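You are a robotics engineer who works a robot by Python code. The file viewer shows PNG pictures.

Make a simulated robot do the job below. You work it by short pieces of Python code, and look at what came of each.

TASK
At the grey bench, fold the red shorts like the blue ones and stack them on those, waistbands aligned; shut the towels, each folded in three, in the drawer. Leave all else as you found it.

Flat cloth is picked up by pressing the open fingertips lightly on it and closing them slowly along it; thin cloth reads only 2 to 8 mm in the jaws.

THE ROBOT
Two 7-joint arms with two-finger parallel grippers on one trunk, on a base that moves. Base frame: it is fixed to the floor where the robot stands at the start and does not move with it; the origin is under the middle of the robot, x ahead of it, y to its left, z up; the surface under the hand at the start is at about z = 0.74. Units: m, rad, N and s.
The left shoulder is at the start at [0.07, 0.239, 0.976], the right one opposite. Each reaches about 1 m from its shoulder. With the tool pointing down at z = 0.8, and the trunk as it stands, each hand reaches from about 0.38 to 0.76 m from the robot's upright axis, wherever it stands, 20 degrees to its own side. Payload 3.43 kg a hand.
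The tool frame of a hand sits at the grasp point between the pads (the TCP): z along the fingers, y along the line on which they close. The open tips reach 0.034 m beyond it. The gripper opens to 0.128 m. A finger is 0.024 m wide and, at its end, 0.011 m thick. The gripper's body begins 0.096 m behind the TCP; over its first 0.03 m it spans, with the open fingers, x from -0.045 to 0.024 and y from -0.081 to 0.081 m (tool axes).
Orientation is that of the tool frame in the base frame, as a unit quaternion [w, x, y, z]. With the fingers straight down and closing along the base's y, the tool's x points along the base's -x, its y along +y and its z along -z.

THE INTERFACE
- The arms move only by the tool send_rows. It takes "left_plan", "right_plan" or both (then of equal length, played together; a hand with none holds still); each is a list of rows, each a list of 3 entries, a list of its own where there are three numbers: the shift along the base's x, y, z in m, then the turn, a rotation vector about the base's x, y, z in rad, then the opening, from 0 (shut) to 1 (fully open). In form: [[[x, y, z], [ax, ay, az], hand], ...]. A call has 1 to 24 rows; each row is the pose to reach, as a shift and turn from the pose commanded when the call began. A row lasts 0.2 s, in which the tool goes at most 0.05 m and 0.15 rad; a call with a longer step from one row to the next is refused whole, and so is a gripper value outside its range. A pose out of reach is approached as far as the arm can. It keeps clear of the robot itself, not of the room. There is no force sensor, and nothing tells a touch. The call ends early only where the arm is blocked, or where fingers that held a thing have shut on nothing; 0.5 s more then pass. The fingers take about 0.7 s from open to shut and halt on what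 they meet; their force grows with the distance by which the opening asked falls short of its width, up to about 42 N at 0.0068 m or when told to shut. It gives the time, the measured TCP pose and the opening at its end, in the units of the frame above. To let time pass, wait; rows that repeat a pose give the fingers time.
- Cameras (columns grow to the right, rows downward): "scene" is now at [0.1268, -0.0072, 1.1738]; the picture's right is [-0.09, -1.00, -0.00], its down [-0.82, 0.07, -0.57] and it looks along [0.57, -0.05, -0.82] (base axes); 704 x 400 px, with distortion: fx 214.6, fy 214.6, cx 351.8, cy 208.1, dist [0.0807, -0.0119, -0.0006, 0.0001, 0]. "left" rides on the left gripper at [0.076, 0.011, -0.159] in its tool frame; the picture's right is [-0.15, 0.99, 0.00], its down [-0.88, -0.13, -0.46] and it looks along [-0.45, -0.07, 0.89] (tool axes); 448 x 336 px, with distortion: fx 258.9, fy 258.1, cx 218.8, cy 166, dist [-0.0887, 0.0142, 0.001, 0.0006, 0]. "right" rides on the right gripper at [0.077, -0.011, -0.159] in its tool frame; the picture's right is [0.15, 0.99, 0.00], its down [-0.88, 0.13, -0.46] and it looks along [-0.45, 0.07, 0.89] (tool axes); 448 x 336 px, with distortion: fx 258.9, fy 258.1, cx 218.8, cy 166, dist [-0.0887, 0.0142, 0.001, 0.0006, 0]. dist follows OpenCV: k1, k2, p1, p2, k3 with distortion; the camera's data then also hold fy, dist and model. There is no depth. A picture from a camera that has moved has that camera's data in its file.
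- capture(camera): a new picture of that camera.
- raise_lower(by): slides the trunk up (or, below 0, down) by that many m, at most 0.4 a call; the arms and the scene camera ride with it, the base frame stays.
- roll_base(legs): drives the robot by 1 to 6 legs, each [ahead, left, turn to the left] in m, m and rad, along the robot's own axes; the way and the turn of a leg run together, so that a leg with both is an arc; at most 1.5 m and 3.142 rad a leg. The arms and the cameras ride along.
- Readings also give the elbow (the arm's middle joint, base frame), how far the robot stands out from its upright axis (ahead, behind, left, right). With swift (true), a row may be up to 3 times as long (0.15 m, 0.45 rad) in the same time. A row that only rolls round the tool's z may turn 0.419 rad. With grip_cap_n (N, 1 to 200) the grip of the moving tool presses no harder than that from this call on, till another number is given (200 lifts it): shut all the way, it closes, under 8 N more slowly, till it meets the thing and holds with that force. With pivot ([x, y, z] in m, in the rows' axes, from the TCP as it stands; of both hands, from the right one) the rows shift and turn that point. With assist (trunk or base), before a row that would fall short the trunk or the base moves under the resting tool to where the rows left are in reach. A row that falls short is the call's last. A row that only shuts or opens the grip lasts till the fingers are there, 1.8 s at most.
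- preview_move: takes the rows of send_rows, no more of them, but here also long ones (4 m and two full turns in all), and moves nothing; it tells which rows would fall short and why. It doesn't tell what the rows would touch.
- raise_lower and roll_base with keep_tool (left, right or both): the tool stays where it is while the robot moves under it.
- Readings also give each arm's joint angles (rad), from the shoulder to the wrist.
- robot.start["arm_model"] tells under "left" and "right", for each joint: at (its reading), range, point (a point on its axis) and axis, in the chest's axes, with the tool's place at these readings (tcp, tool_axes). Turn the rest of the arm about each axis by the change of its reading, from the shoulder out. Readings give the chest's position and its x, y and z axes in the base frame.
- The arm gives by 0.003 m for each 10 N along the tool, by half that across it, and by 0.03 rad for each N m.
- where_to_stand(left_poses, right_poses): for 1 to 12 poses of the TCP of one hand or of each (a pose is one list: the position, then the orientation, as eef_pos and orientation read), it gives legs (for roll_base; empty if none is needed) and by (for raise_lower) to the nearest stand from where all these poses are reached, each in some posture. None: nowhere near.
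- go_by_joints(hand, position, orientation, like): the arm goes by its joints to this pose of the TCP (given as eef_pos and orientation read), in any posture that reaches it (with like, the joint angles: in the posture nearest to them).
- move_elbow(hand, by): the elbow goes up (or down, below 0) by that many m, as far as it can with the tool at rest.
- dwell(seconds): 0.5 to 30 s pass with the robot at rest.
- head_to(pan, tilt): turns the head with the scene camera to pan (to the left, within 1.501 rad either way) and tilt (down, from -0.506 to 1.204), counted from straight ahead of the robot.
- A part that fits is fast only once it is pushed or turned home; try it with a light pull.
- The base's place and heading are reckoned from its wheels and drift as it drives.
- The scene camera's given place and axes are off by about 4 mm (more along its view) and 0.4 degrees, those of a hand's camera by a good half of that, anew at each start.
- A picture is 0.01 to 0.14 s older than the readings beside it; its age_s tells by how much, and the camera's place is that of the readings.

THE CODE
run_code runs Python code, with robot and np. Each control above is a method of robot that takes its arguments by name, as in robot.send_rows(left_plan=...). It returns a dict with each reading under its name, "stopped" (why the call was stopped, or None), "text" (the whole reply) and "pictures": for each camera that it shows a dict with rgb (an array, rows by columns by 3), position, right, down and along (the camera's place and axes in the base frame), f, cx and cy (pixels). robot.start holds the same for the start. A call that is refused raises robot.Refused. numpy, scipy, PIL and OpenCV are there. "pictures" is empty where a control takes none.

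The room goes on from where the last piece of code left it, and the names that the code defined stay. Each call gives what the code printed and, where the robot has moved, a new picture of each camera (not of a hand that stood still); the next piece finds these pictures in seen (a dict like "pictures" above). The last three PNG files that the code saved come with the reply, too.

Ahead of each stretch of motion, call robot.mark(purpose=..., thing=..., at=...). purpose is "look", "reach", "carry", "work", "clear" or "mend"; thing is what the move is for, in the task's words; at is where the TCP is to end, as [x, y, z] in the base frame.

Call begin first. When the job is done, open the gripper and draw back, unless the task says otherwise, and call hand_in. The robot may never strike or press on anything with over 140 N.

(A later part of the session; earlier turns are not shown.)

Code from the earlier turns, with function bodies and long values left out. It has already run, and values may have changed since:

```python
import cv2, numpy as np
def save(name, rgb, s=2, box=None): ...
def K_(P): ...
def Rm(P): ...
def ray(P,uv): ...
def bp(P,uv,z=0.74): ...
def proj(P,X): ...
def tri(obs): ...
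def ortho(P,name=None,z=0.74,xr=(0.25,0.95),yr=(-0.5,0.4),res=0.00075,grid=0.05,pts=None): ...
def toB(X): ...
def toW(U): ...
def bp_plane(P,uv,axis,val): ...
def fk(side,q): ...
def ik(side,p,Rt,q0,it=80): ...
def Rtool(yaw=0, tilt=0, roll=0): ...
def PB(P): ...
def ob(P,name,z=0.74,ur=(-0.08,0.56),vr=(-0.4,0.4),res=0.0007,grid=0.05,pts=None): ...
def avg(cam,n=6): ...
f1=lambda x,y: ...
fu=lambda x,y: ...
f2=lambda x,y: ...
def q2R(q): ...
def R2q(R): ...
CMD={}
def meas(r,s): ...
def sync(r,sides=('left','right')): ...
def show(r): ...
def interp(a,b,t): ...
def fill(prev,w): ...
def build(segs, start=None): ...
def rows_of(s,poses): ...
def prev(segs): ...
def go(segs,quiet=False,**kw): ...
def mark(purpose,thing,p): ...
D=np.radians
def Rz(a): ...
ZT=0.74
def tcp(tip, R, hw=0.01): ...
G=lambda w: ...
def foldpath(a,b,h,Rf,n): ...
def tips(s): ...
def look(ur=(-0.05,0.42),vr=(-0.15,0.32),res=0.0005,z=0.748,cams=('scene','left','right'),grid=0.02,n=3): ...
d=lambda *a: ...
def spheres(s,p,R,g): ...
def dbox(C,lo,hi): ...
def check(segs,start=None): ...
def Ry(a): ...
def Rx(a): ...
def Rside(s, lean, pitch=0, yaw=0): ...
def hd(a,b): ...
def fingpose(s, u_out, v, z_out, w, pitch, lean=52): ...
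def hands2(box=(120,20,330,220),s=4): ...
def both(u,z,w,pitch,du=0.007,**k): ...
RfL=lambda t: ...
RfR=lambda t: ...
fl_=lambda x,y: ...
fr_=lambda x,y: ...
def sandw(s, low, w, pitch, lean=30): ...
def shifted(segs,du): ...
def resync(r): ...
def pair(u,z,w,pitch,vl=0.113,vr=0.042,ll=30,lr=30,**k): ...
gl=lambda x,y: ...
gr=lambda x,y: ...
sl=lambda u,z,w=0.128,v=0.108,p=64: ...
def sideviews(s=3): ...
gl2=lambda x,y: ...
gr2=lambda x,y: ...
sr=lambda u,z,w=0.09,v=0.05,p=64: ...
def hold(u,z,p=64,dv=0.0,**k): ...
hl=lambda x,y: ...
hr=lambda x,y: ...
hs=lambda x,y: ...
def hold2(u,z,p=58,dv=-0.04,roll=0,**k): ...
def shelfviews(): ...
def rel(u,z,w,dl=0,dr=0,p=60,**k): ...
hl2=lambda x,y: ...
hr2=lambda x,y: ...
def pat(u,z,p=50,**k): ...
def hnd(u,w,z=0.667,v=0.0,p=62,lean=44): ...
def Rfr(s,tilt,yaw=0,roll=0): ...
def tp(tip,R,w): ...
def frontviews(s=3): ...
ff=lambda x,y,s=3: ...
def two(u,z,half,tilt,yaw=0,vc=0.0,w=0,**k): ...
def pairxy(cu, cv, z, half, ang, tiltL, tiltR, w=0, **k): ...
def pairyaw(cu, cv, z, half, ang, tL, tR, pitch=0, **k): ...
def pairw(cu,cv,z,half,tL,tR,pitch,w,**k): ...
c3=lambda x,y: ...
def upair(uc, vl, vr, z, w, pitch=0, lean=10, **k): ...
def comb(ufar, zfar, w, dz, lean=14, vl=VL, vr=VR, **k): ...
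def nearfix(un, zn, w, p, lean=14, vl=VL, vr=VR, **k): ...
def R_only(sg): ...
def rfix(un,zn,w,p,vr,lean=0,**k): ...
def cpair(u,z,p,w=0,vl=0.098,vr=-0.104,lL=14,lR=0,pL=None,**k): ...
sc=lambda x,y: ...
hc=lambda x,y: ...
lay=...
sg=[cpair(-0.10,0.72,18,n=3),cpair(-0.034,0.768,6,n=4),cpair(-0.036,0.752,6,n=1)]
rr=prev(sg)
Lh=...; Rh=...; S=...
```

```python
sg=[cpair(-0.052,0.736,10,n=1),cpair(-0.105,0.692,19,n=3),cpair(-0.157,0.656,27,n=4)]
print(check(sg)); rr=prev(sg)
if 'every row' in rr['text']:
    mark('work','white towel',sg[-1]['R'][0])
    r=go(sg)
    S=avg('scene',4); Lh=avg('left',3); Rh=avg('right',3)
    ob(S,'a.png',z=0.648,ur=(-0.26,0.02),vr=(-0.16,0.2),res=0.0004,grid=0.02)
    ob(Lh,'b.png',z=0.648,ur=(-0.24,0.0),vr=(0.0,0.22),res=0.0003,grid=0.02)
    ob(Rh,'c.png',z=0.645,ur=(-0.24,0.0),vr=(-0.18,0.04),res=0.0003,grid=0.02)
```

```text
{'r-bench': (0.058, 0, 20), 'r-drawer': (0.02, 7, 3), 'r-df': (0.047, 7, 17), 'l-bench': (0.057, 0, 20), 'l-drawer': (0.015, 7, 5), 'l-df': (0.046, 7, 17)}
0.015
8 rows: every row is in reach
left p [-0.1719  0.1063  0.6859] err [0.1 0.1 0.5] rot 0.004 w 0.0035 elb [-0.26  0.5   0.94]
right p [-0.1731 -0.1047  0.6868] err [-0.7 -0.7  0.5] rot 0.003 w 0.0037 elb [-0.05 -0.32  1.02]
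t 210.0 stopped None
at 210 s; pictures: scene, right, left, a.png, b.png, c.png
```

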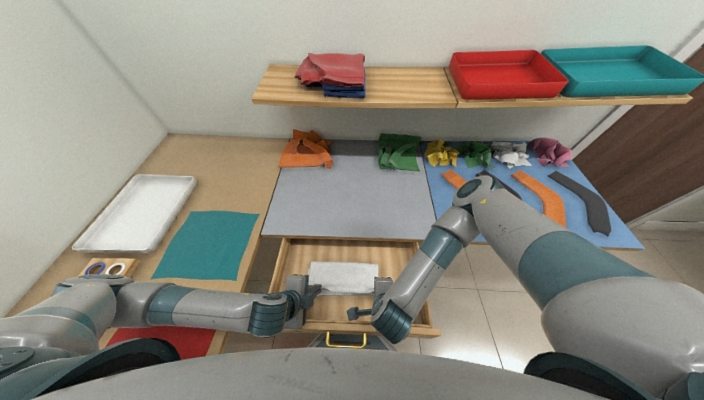

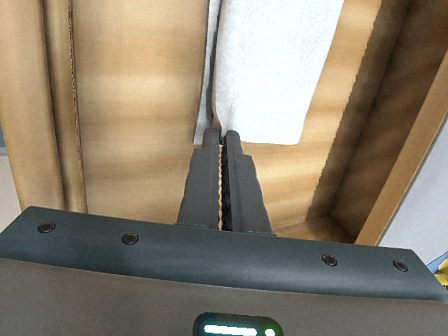

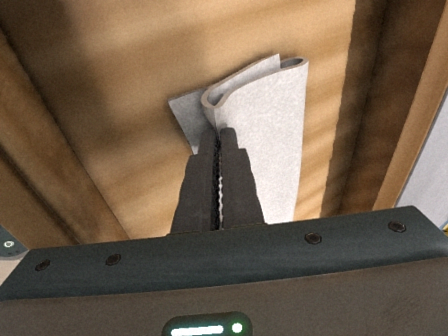

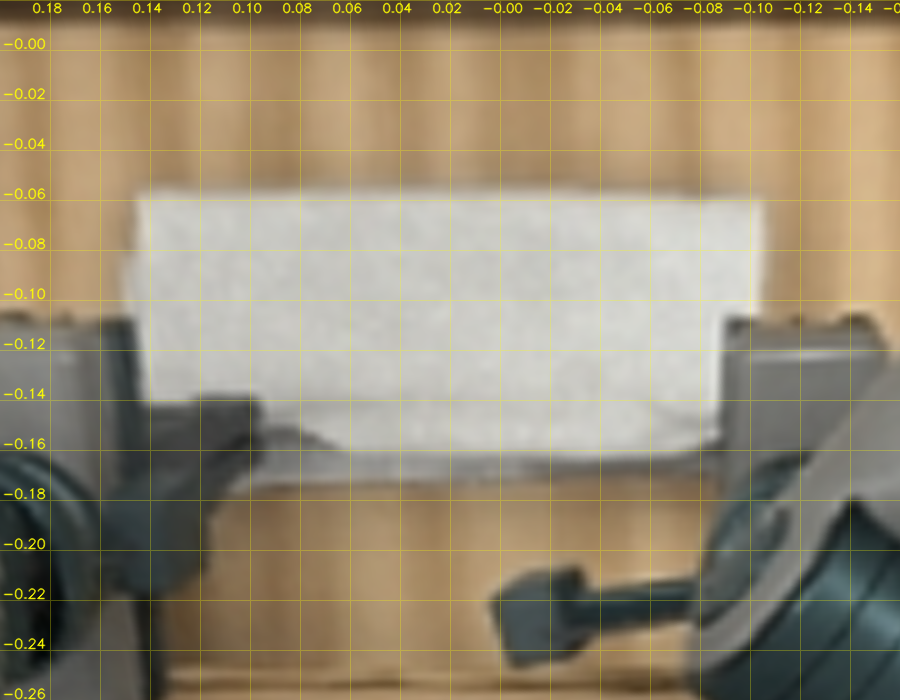

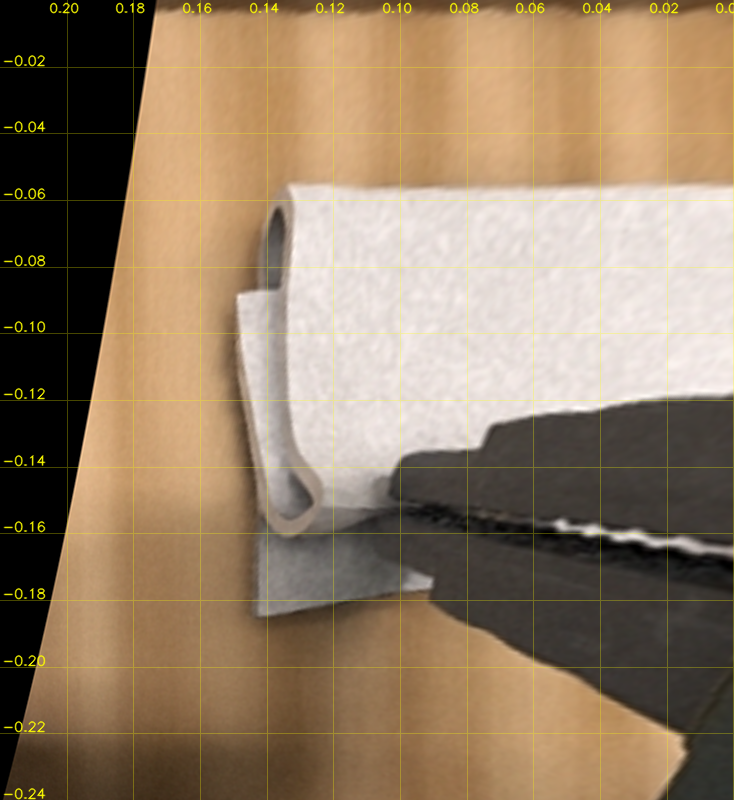

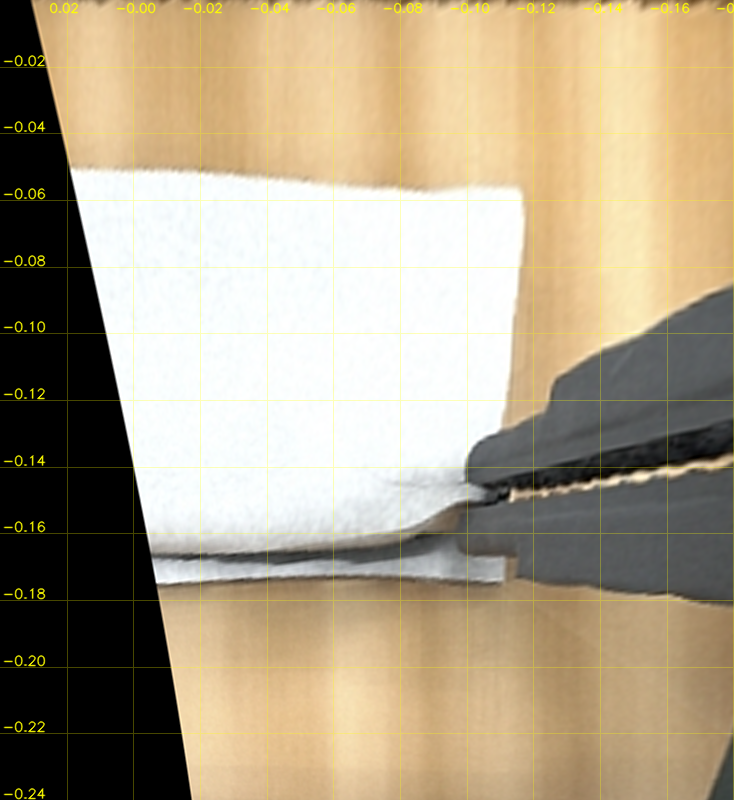

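```python
import time
fn=two.__code__.co_filename; print(fn, pairyaw.__code__.co_filename, hnd.__code__.co_filename, cpair.__code__.co_filename)
S=avg('scene',10)
save('a.png',S['rgb'],12,(265,120,350,180)); save('b.png',S['rgb'],12,(360,120,445,180))
ob(S,'c.png',z=0.745,ur=(0.25,0.6),vr=(-0.4,0.4),res=0.0006,grid=0.05)
```

```text
code72 code76 code63 code94
at 210 s; pictures: a.png, b.png, c.png
```

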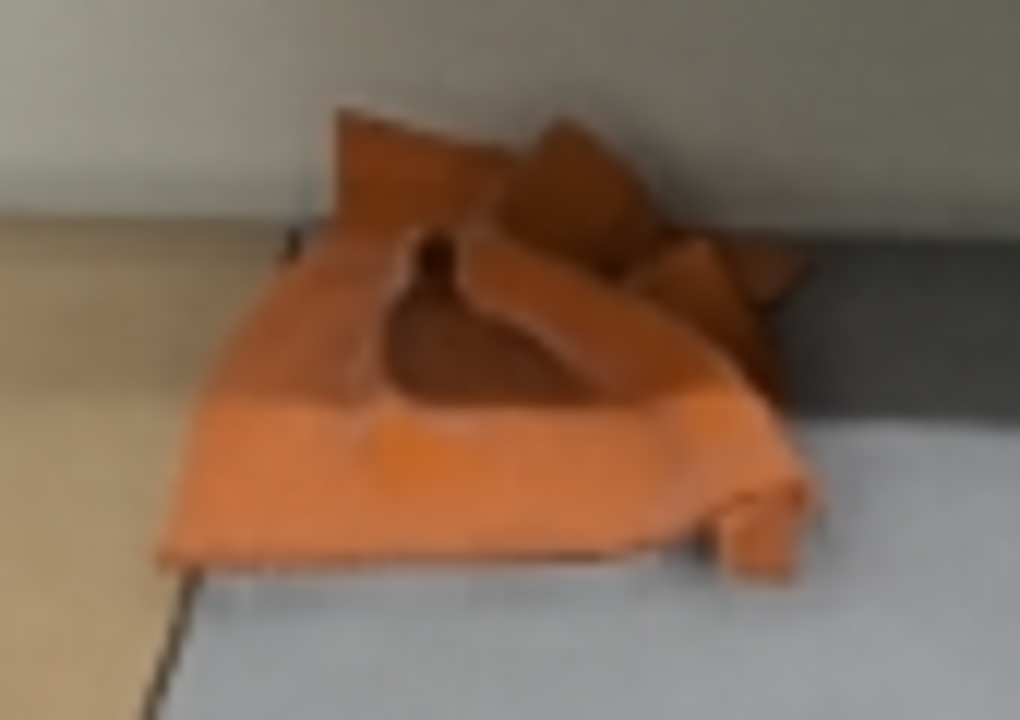

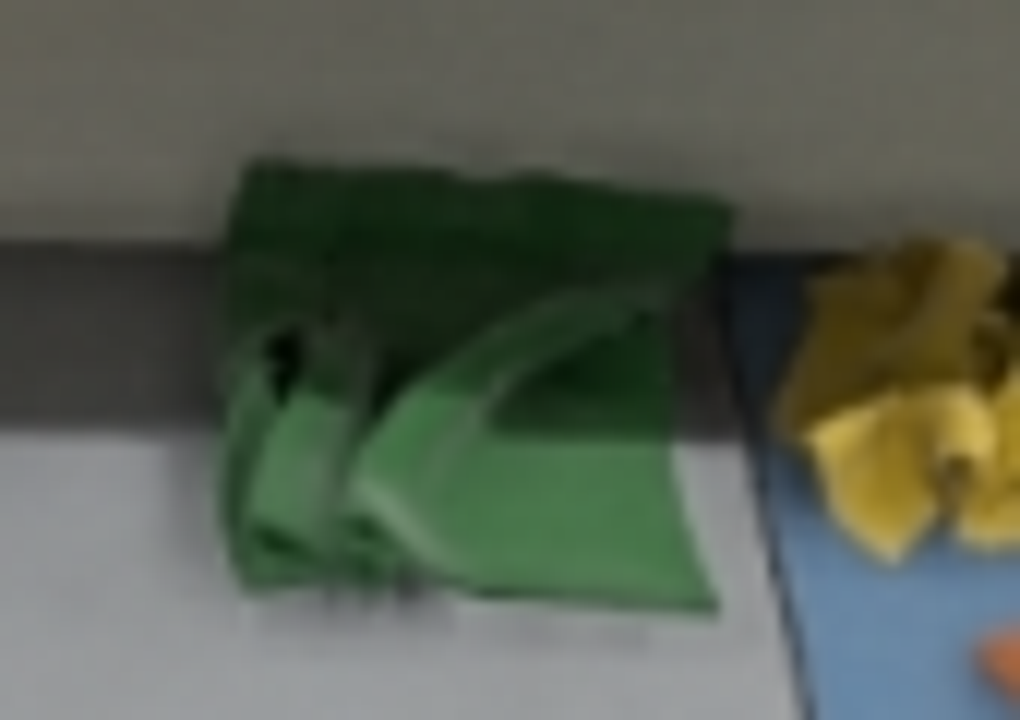

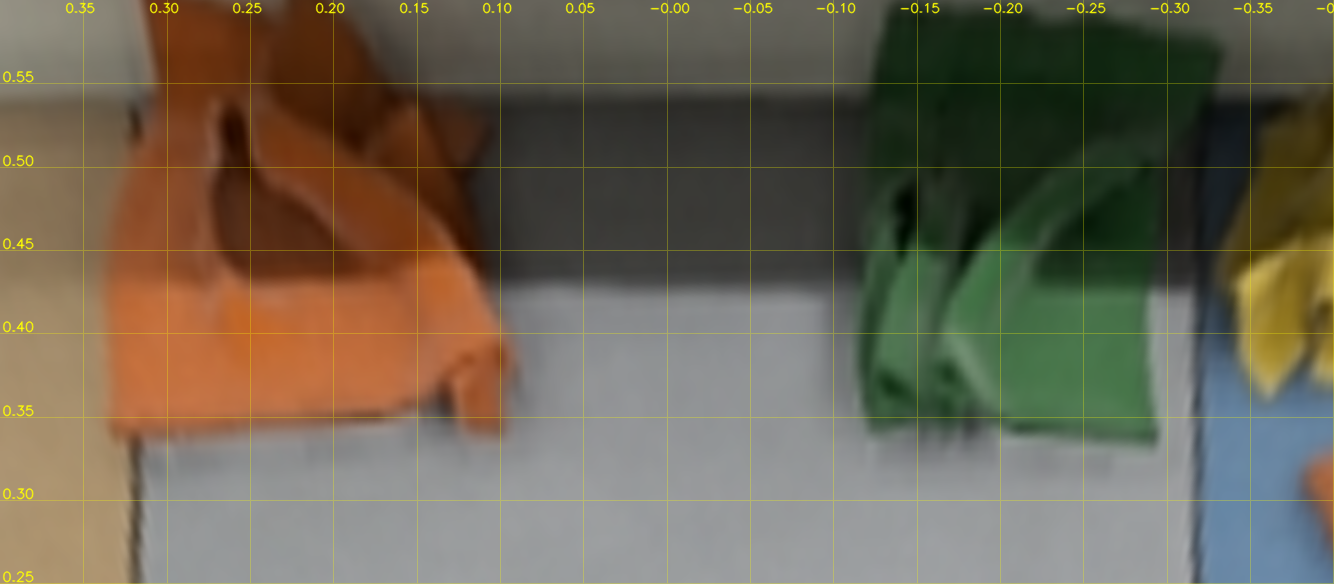

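```python
RLf=Rfr('left',42,15); RRf=Rfr('right',42,22)
cL=d(0.358,0.298,ZT+0.002); cR=d(0.352,0.106,ZT+0.002)
c,s=np.cos(D(27)),np.sin(D(27))
rel=[cpair(-0.157-0.008*c,0.659,27,w=0.022,n=2),cpair(-0.157-0.008*c-0.012,0.70,25,w=0.022,n=2),cpair(-0.15,0.78,18,w=0.03,n=2)]
trav=[dict(L=tp((0.05,0.19,0.84),Rz(D(-55))@Rtool(0,D(28)),0.032),R=tp((0.05,-0.04,0.84),Rz(D(-40))@Rtool(0,D(20)),0.032)),
      dict(L=tp((0.28,0.295,0.80),RLf,0.032),R=tp((0.28,0.08,0.80),RRf,0.032)),
      dict(L=tp(cL+d(-0.012,0,0.026),RLf,0.032),R=tp(cR+d(-0.02,-0.005,0.03),RRf,0.032),n=3)]
print(check(rel+trav)); rr=prev(rel+trav)
```

```text
{'r-drawer': (0.022, 0, 3), 'r-df': (0.045, 1, 17), 'l-ltable': (0.057, 24, 20), 'l-drawer': (0.017, 0, 5), 'l-df': (0.044, 1, 17)}
0.017
25 rows: left hand would fall short: row 5, 6, 7, 8, 9 (row 5: joint 4 at its end (1 is at the shoulder); short by 0.031 m and 0.035 rad; another posture of the arm reaches the last pose; with assist the robot looks for a place from which the rows are in reach)
right hand would fall short: row 6 (row 6: joint 4 at its end (1 is at the shoulder); short by 0.021 m and 0.035 rad; another posture of the arm reaches the last pose; with assist the robot looks for a place from which the rows are in reach)
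at 210 s; pictures: scene
```

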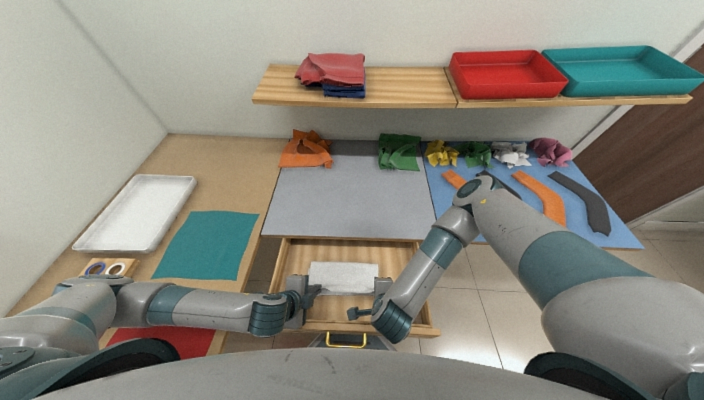

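```python
rel=[cpair(-0.157-0.008*c,0.659,27,w=0.022,n=2),cpair(-0.172,0.695,20,w=0.022,n=2),cpair(-0.12,0.755,6,w=0.03,n=2),cpair(-0.04,0.80,4,w=0.032,vl=0.125,vr=-0.085,n=2)]
trav=[dict(L=tp((0.10,0.20,0.83),Rz(D(-55))@Rtool(0,D(26)),0.032),R=tp((0.10,-0.02,0.83),Rz(D(-35))@Rtool(0,D(18)),0.032)),
      dict(L=tp((0.28,0.295,0.80),RLf,0.032),R=tp((0.28,0.08,0.80),RRf,0.032)),
      dict(L=tp(cL+d(-0.012,0,0.026),RLf,0.032),R=tp(cR+d(-0.02,-0.005,0.03),RRf,0.032),n=3)]
m=check(rel+trav); rr=prev(rel+trav)
if 'every row' in rr['text'] and m>0:
    mark('clear','white towel',rel[2]['R'][0]); r=go(rel[:3],quiet=True)
    mark('reach','orange towel',trav[-1]['L'][0]); r=go(rel[3:]+trav)
    Lh,Rh=frontviews()
    S=avg('scene',4); ob(S,'c.png',z=0.648,ur=(-0.26,0.02),vr=(-0.16,0.2),res=0.0004,grid=0.02)
```

```text
{'r-drawer': (0.022, 0, 3), 'r-df': (0.045, 1, 17), 'l-ltable': (0.057, 27, 20), 'l-drawer': (0.017, 0, 5), 'l-df': (0.044, 1, 17)}
28 rows: every row is in reach
left p [0.332  0.3014 0.7988] err [ 0.8 -0.5 -1.2] rot 0.002 w 0.0326 elb [-0.13  0.47  1.03]
right p [0.3183 0.0944 0.804 ] err [ 0.5 -0.8  0. ] rot 0.006 w 0.0328 elb [ 0.   -0.2   1.16]
t 217.5 stopped None
at 217 s; pictures: scene, right, left, a.png, b.png, c.png
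```

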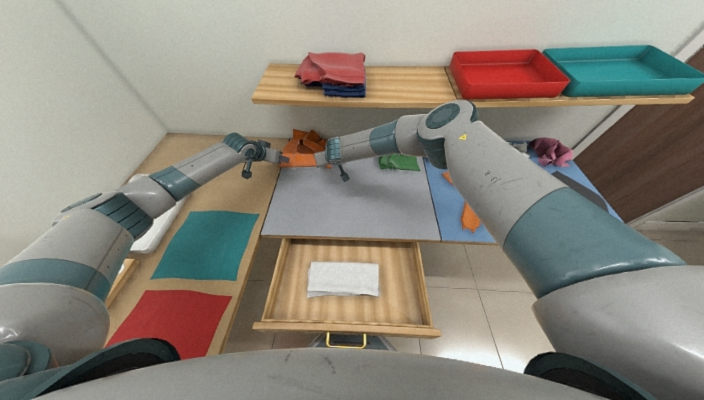

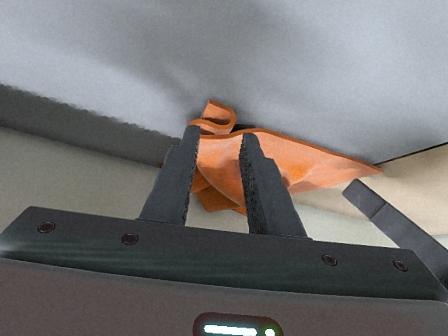

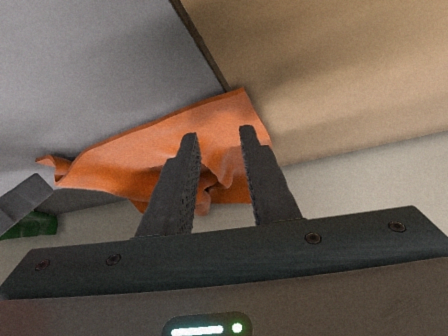

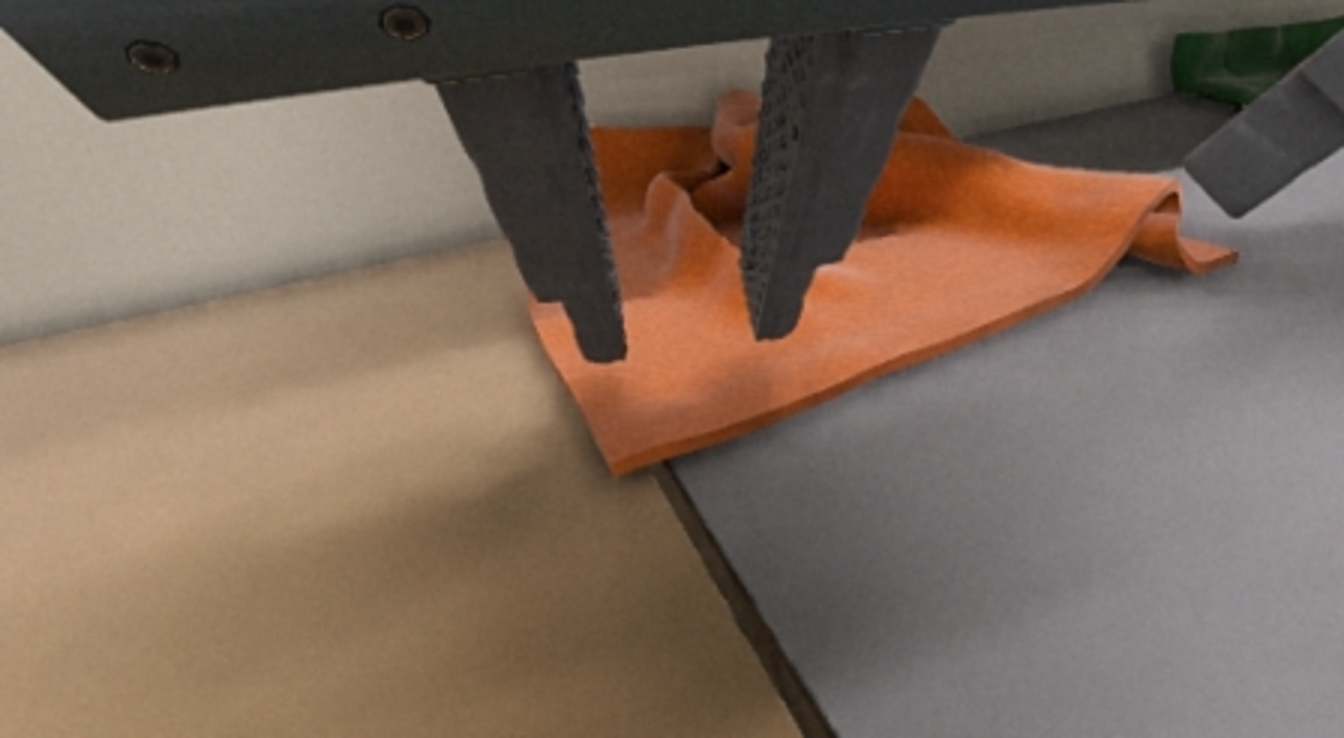

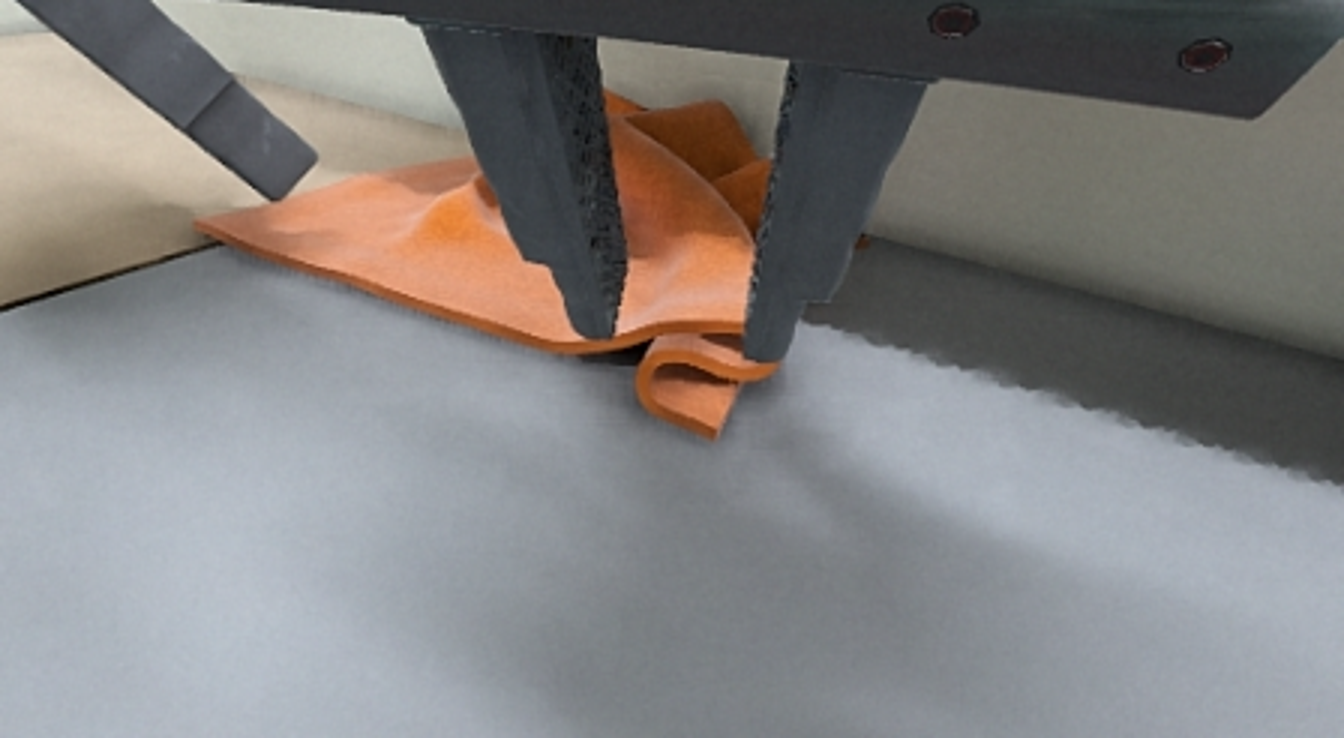

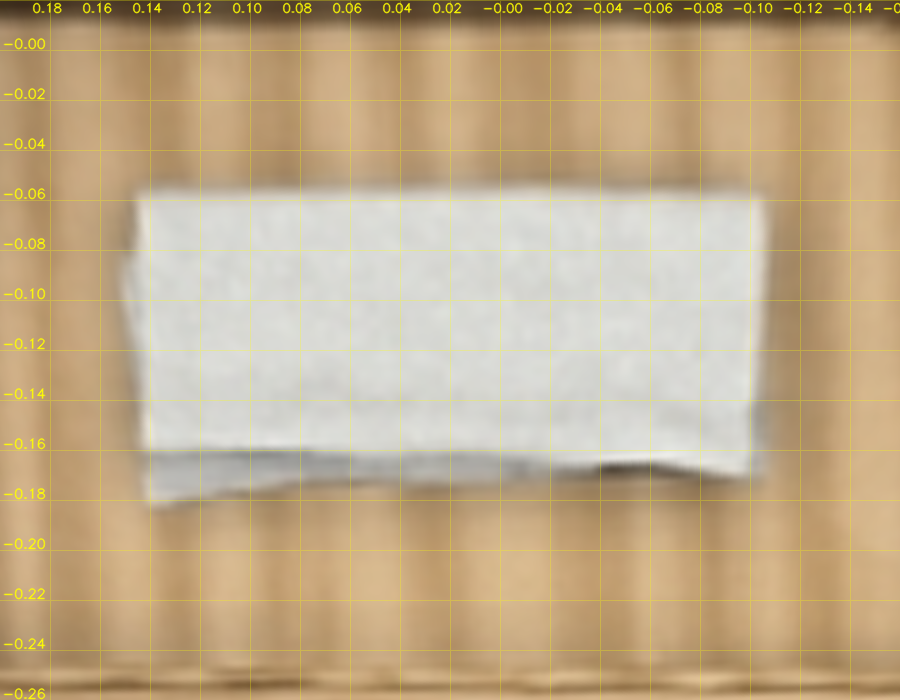

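```python
def T(a,b):
    X,e=tri([(Lh,ff(*a)),(Rh,ff(*b))]); return toB(X).round(4),e
print('left corner',T((616,466),(195,224)), bp_plane(Lh,ff(616,474),2,0.7405), bp_plane(Lh,ff(530,310),2,0.7425),bp_plane(Lh,ff(900,368),2,0.7405))
print('right corner',T((1237,256),(716,432)), bp_plane(Rh,ff(716,438),2,0.7405))
print('loop bottom',T((1194,270),(655,408)))
print('loop top',T((1180,245),(668,356)))
print('upper S',T((1172,188),(745,327)))
print('lift off',T((1085,288),(570,348)))
print('tab right edge',bp_plane(Rh,ff(738,392),2,0.742))
save('a.png',Rh['rgb'][::-1,::-1],8,(170,160,290,260)); save('b.png',Lh['rgb'][::-1,::-1],10,(340,120,440,200))
```

```text
left corner (array([0.335 , 0.3254, 0.7468]), [array([-0.2, -0.5]), array([-0.2,  0.3])]) [0.3408 0.3247 0.7405] [0.4484 0.3267 0.7425] [0.3472 0.2331 0.7405]
right corner (array([0.3404, 0.0896, 0.7445]), [array([-0., -0.]), array([-0. ,  0.1])]) [0.343  0.0903 0.7405]
loop bottom (array([0.3422, 0.1102, 0.7433]), [array([-0.1, -0.2]), array([-0.1,  0.3])])
loop top (array([0.3493, 0.1121, 0.7539]), [array([0.9, 2.3]), array([ 1. , -2.7])])
upper S (array([0.3662, 0.0952, 0.7649]), [array([0., 0.]), array([ 0., -0.])])
lift off (array([0.3548, 0.1502, 0.7428]), [array([0.2, 0.4]), array([ 0.2, -0.5])])
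tab right edge [0.3667 0.0945 0.742 ]
at 217 s; pictures: a.png, b.png
```

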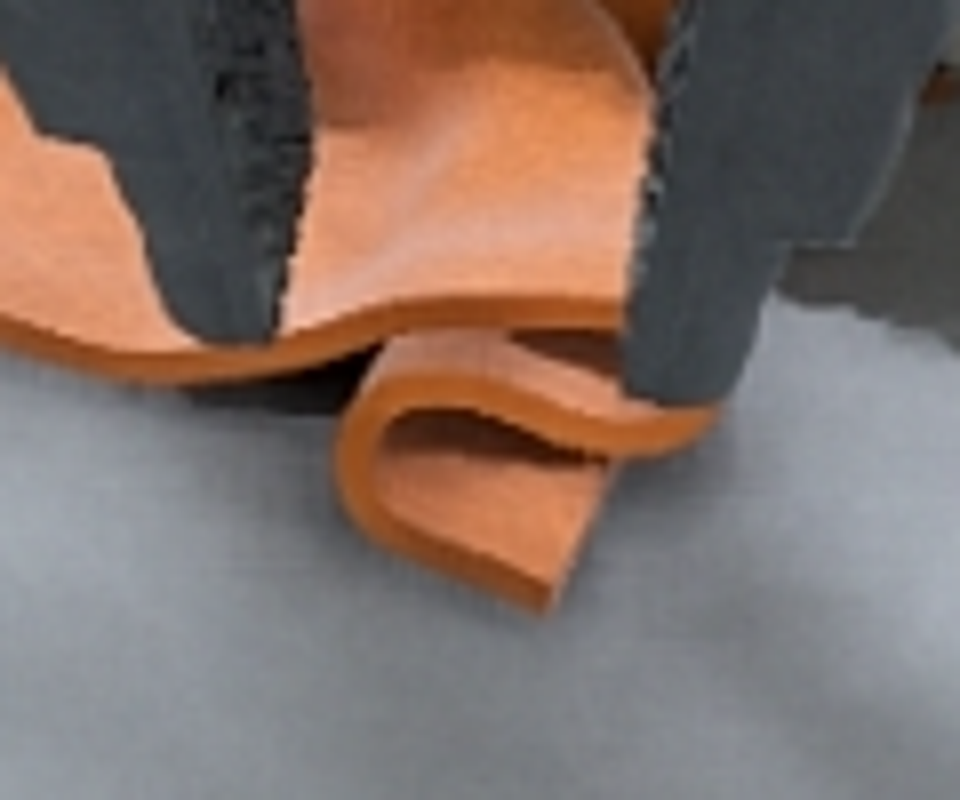

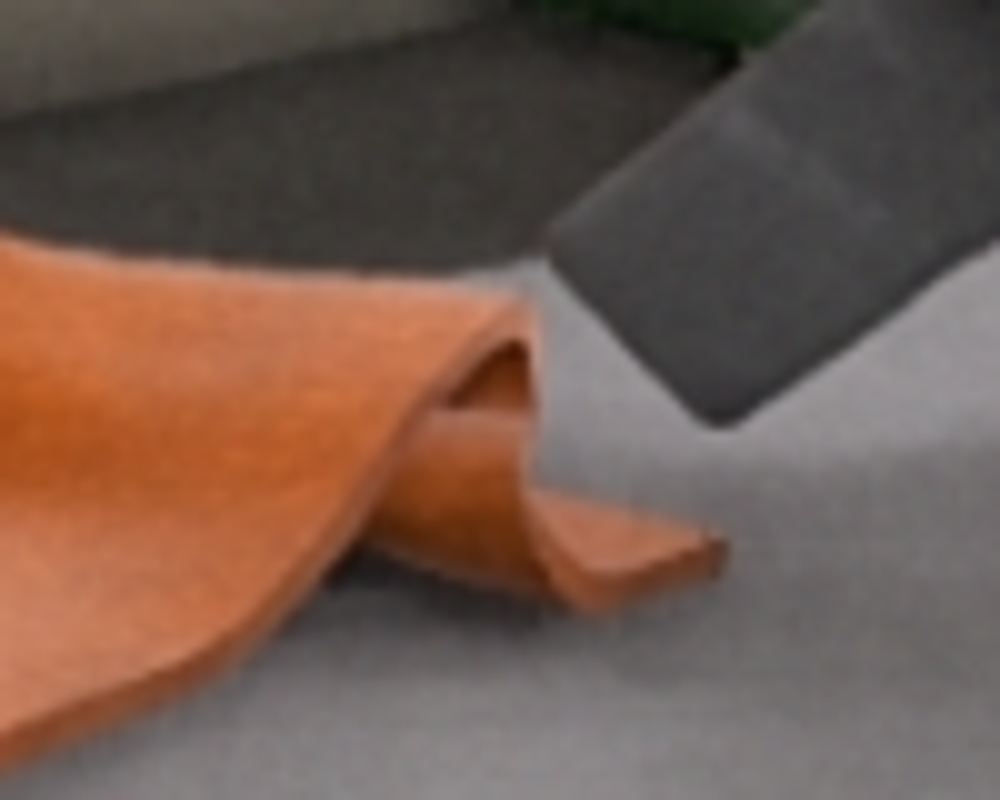

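```python
RRf=Rfr('right',45,12)
cL=d(0.360,0.299,ZT+0.0012); cR=d(0.350,0.104,ZT+0.002)
segs=[dict(L=tp(cL+d(-0.002,0,0.008),RLf,0.032),R=tp(cR+d(-0.012,-0.001,0.008),RRf,0.040),n=2),
      dict(L=tp(cL,RLf,0.032),R=tp(cR,RRf,0.040),n=2),
      dict(L=tp(cL+d(0.002,-0.008,0),RLf,0.006),R=tp(cR+d(0.002,0,0),RRf,0.010),n=4),dict(L=(None,None,0),R=(None,None,0))]
m=check(segs); rr=prev(segs)
if 'every row' in rr['text'] and m>0:
    mark('reach','orange towel',segs[-2]['L'][0]); r=go(segs); Lh,Rh=frontviews()
```

```text
{'r-bench': (0.034, 3, 17), 'l-bench': (0.035, 3, 17), 'l-ltable': (0.03, 3, 20), 'hands': (0.056, 8)}
9 rows: every row is in reach
left p [0.3484 0.295  0.776 ] err [1.2 0.1 2.8] rot 0.009 w 0.0033 elb [-0.12  0.45  1.02]
right p [0.3352 0.1    0.7731] err [-0.2 -0.4 -0. ] rot 0.003 w 0.0046 elb [-0.01 -0.16  1.12]
t 219.7 stopped None
at 220 s; pictures: scene, right, left, a.png, b.png
```

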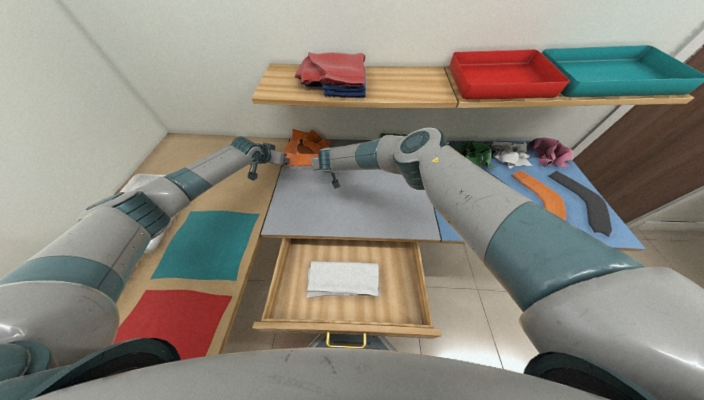

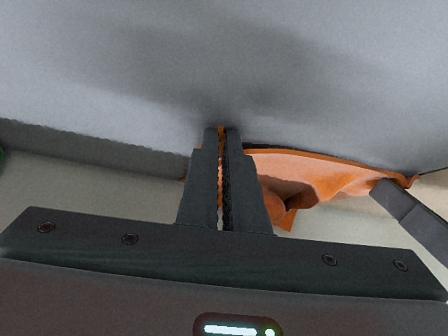

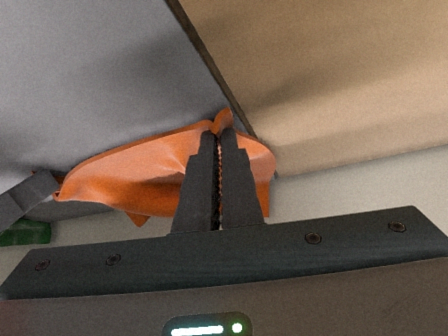

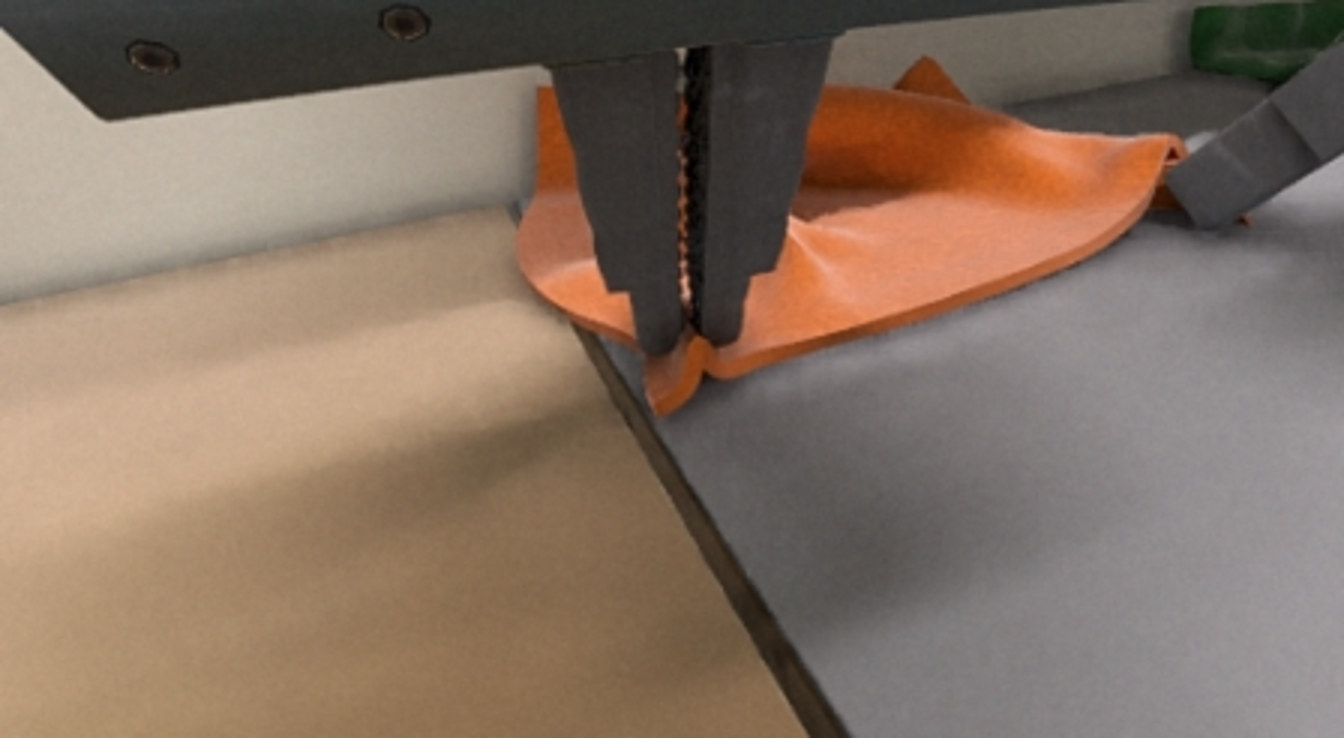

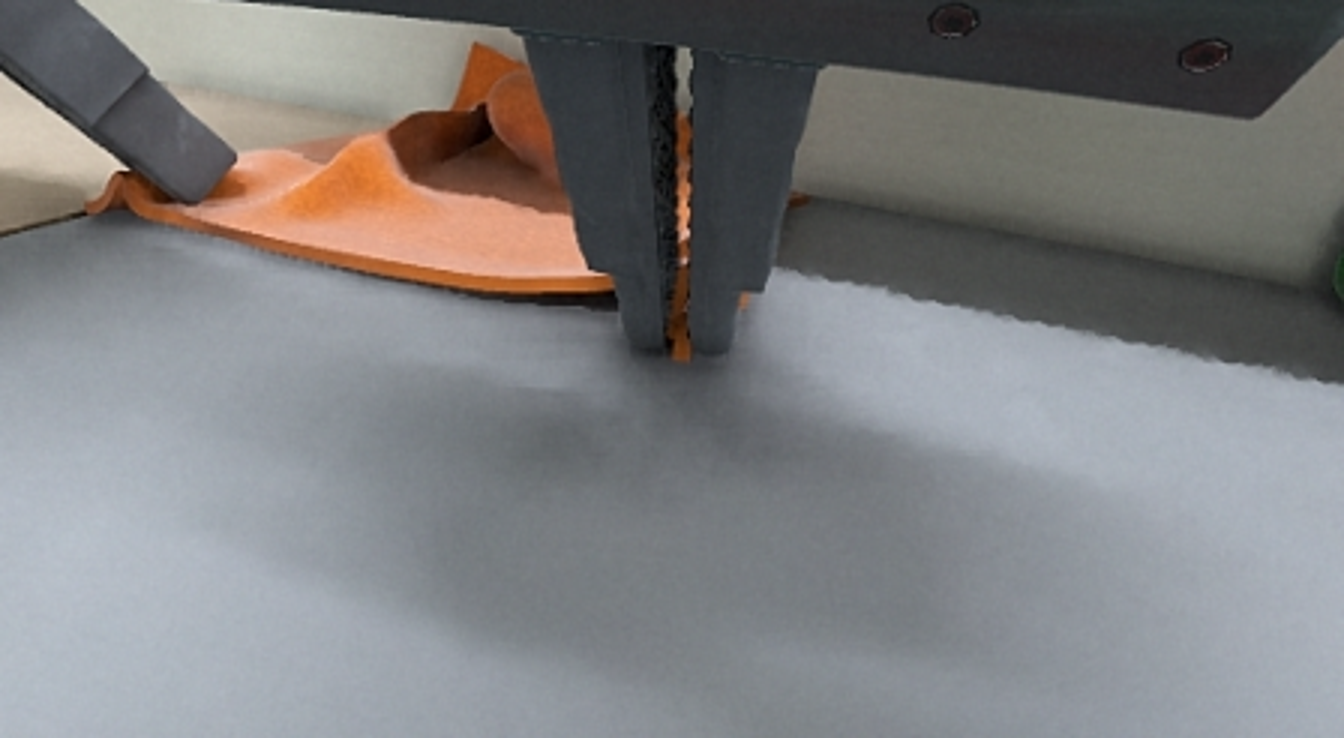

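```python
def edge(cu,cv,z,half,ang,tilt,yL=0,yR=0,w=0,**k):
    Q=Rz(D(ang)); c=d(cu,cv,z)
    return dict(L=tp(c+Q@d(0,half,0),Q@Rfr('left',tilt,yL),w),R=tp(c-Q@d(0,half,0),Q@Rfr('right',tilt,yR),w),**k)
print({k:(v[0].round(4),v[2]) for k,v in CMD.items()})
segs=[edge(0.335,0.188,0.775,0.096,-2,43,13,13,n=2),edge(0.29,0.12,0.85,0.104,-10,42,8,12,n=4),edge(0.25,0.0,0.92,0.112,-22,40,0,8,n=5)]
lay=[edge(0.17,0.018,0.83,0.114,-25,34,0,4,n=4),edge(0.10,0.05,0.754,0.114,-25,30,0,0,n=4)]
m=check(segs+lay); rr=prev(segs+lay)
if 'every row' in rr['text'] and m>0:
    mark('work','orange towel',segs[-1]['L'][0]); r=go(segs)
    Lh,Rh=frontviews(); S=avg('scene',3); save('c.png',S['rgb'],4,(220,90,480,290))
```

```text
{'left': (array([0.3472, 0.295 , 0.7732]), 0.0), 'right': (array([0.3354, 0.1005, 0.7731]), 0.0)}
{'r-bench': (0.051, 0, 17), 'l-shelf': (0.028, 9, 11), 'l-bench': (0.052, 0, 17), 'l-ltable': (0.049, 0, 20), 'hands': (0.057, 0)}
19 rows: every row is in reach
left p [0.2793 0.1076 0.9519] err [ 0.5 -1.5 -0.6] rot 0.005 w 0.0033 elb [-0.07  0.42  1.07]
right p [ 0.194  -0.1015  0.9528] err [-0.3 -1.1  0.3] rot 0.001 w 0.0044 elb [-0.01 -0.36  1.29]
t 222.8 stopped None
at 223 s; pictures: scene, right, left, a.png, b.png, c.png
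```

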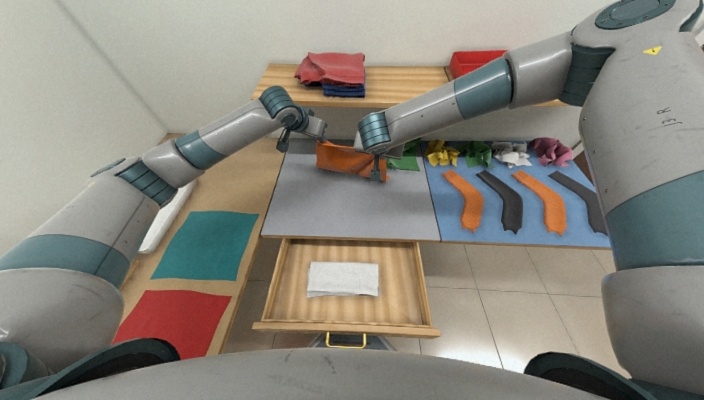

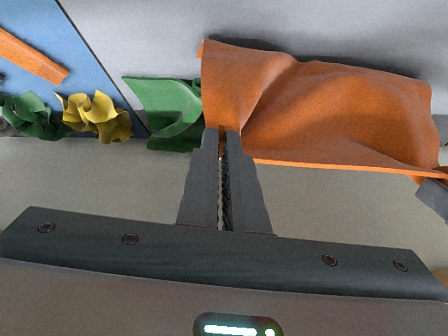

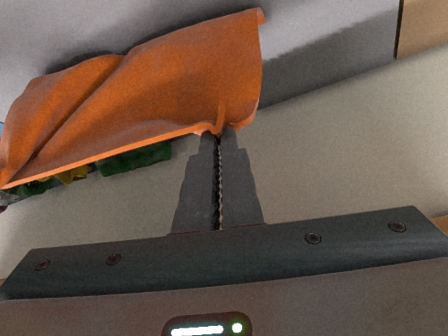

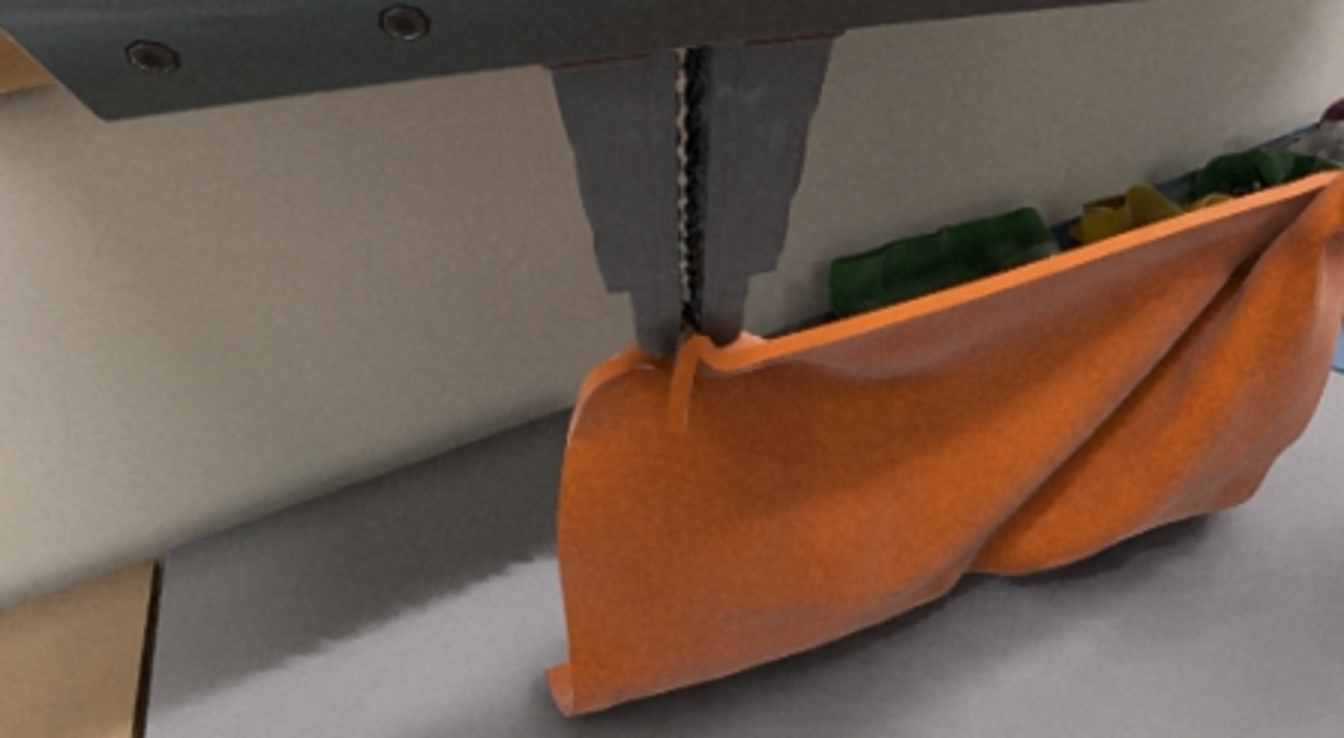

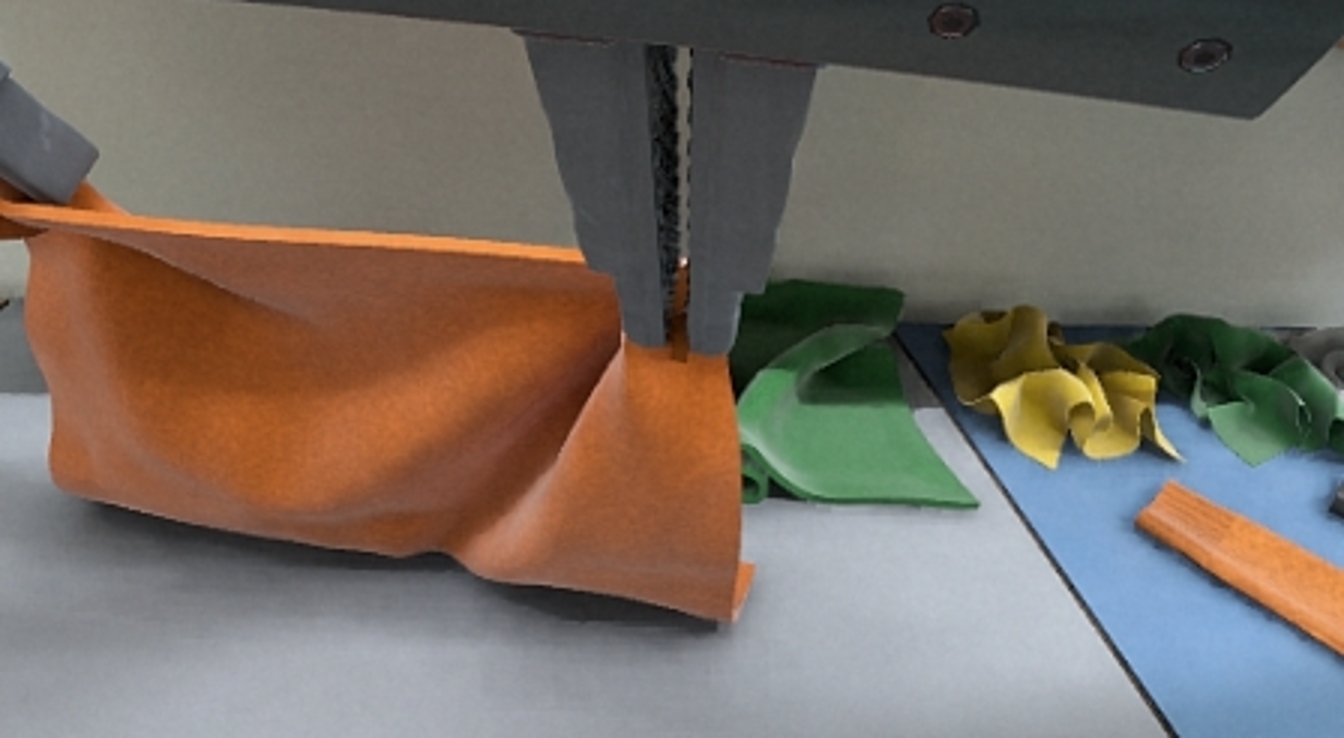

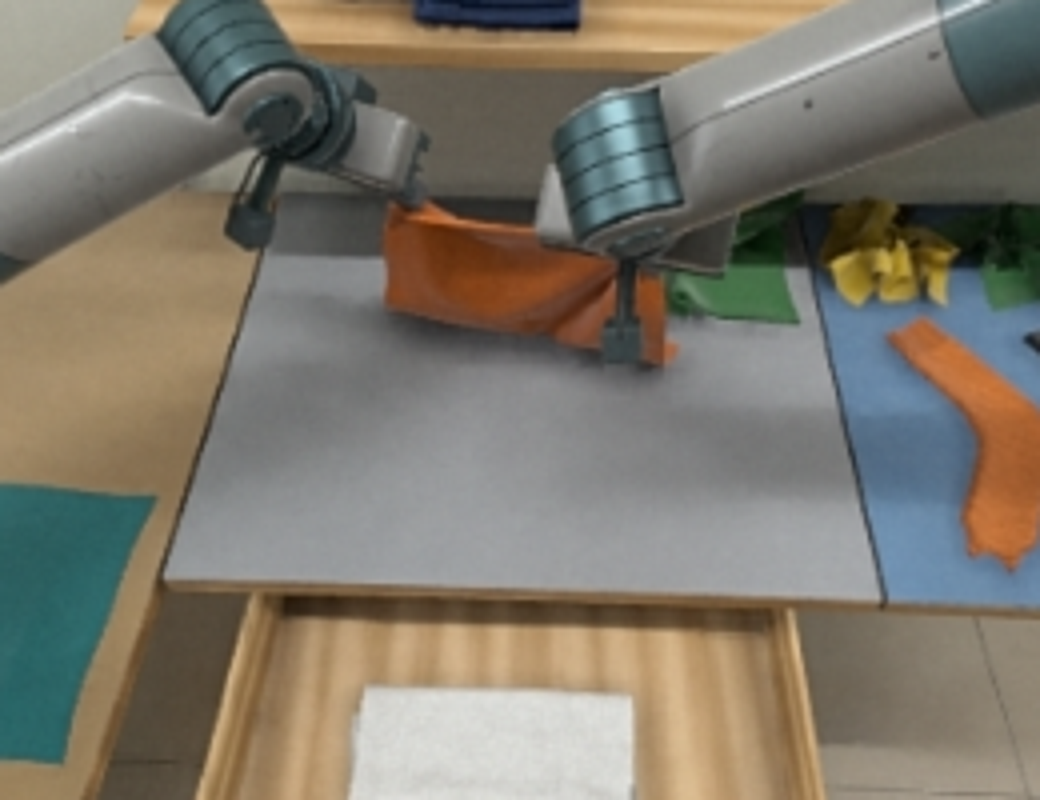

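```python
a=bp_plane(Lh,ff(548,670),2,0.744); b=bp_plane(Rh,ff(752,566),2,0.744); print(a,b,np.linalg.norm(a-b))
a2=bp_plane(Lh,ff(572,714),2,0.744); b2=bp_plane(Rh,ff(733,622),2,0.744); print(a2,b2,np.linalg.norm(a2-b2))
print('notch',T((968,573),(450,553)))
for cand in ([edge(0.235,0,0.97,0.117,-20,50,0,8,n=3)],[edge(0.21,0,0.985,0.117,-20,45,0,8,n=3)],[edge(0.25,0,0.96,0.117,-20,58,0,8,n=3)]):
    print(check(cand))
save('a.png',Lh['rgb'][::-1,::-1],4,(200,110,448,336)); save('b.png',Rh['rgb'][::-1,::-1],4,(0,110,280,336))
```

```text
[0.3647 0.1504 0.744 ] [ 0.297  -0.1669  0.744 ] 0.32444886407188395
[0.3406 0.149  0.744 ] [ 0.2655 -0.1519  0.744 ] 0.3101363825915676
notch (array([ 0.3063, -0.0264,  0.7462]), [array([0.1, 0.2]), array([ 0.1, -0.2])])
{'l-shelf': (0.043, 0, 11)}
0.043
{'l-shelf': (0.049, 0, 11)}
0.049
{'l-shelf': (0.044, 0, 11)}
0.044
at 223 s; pictures: a.png, b.png
```

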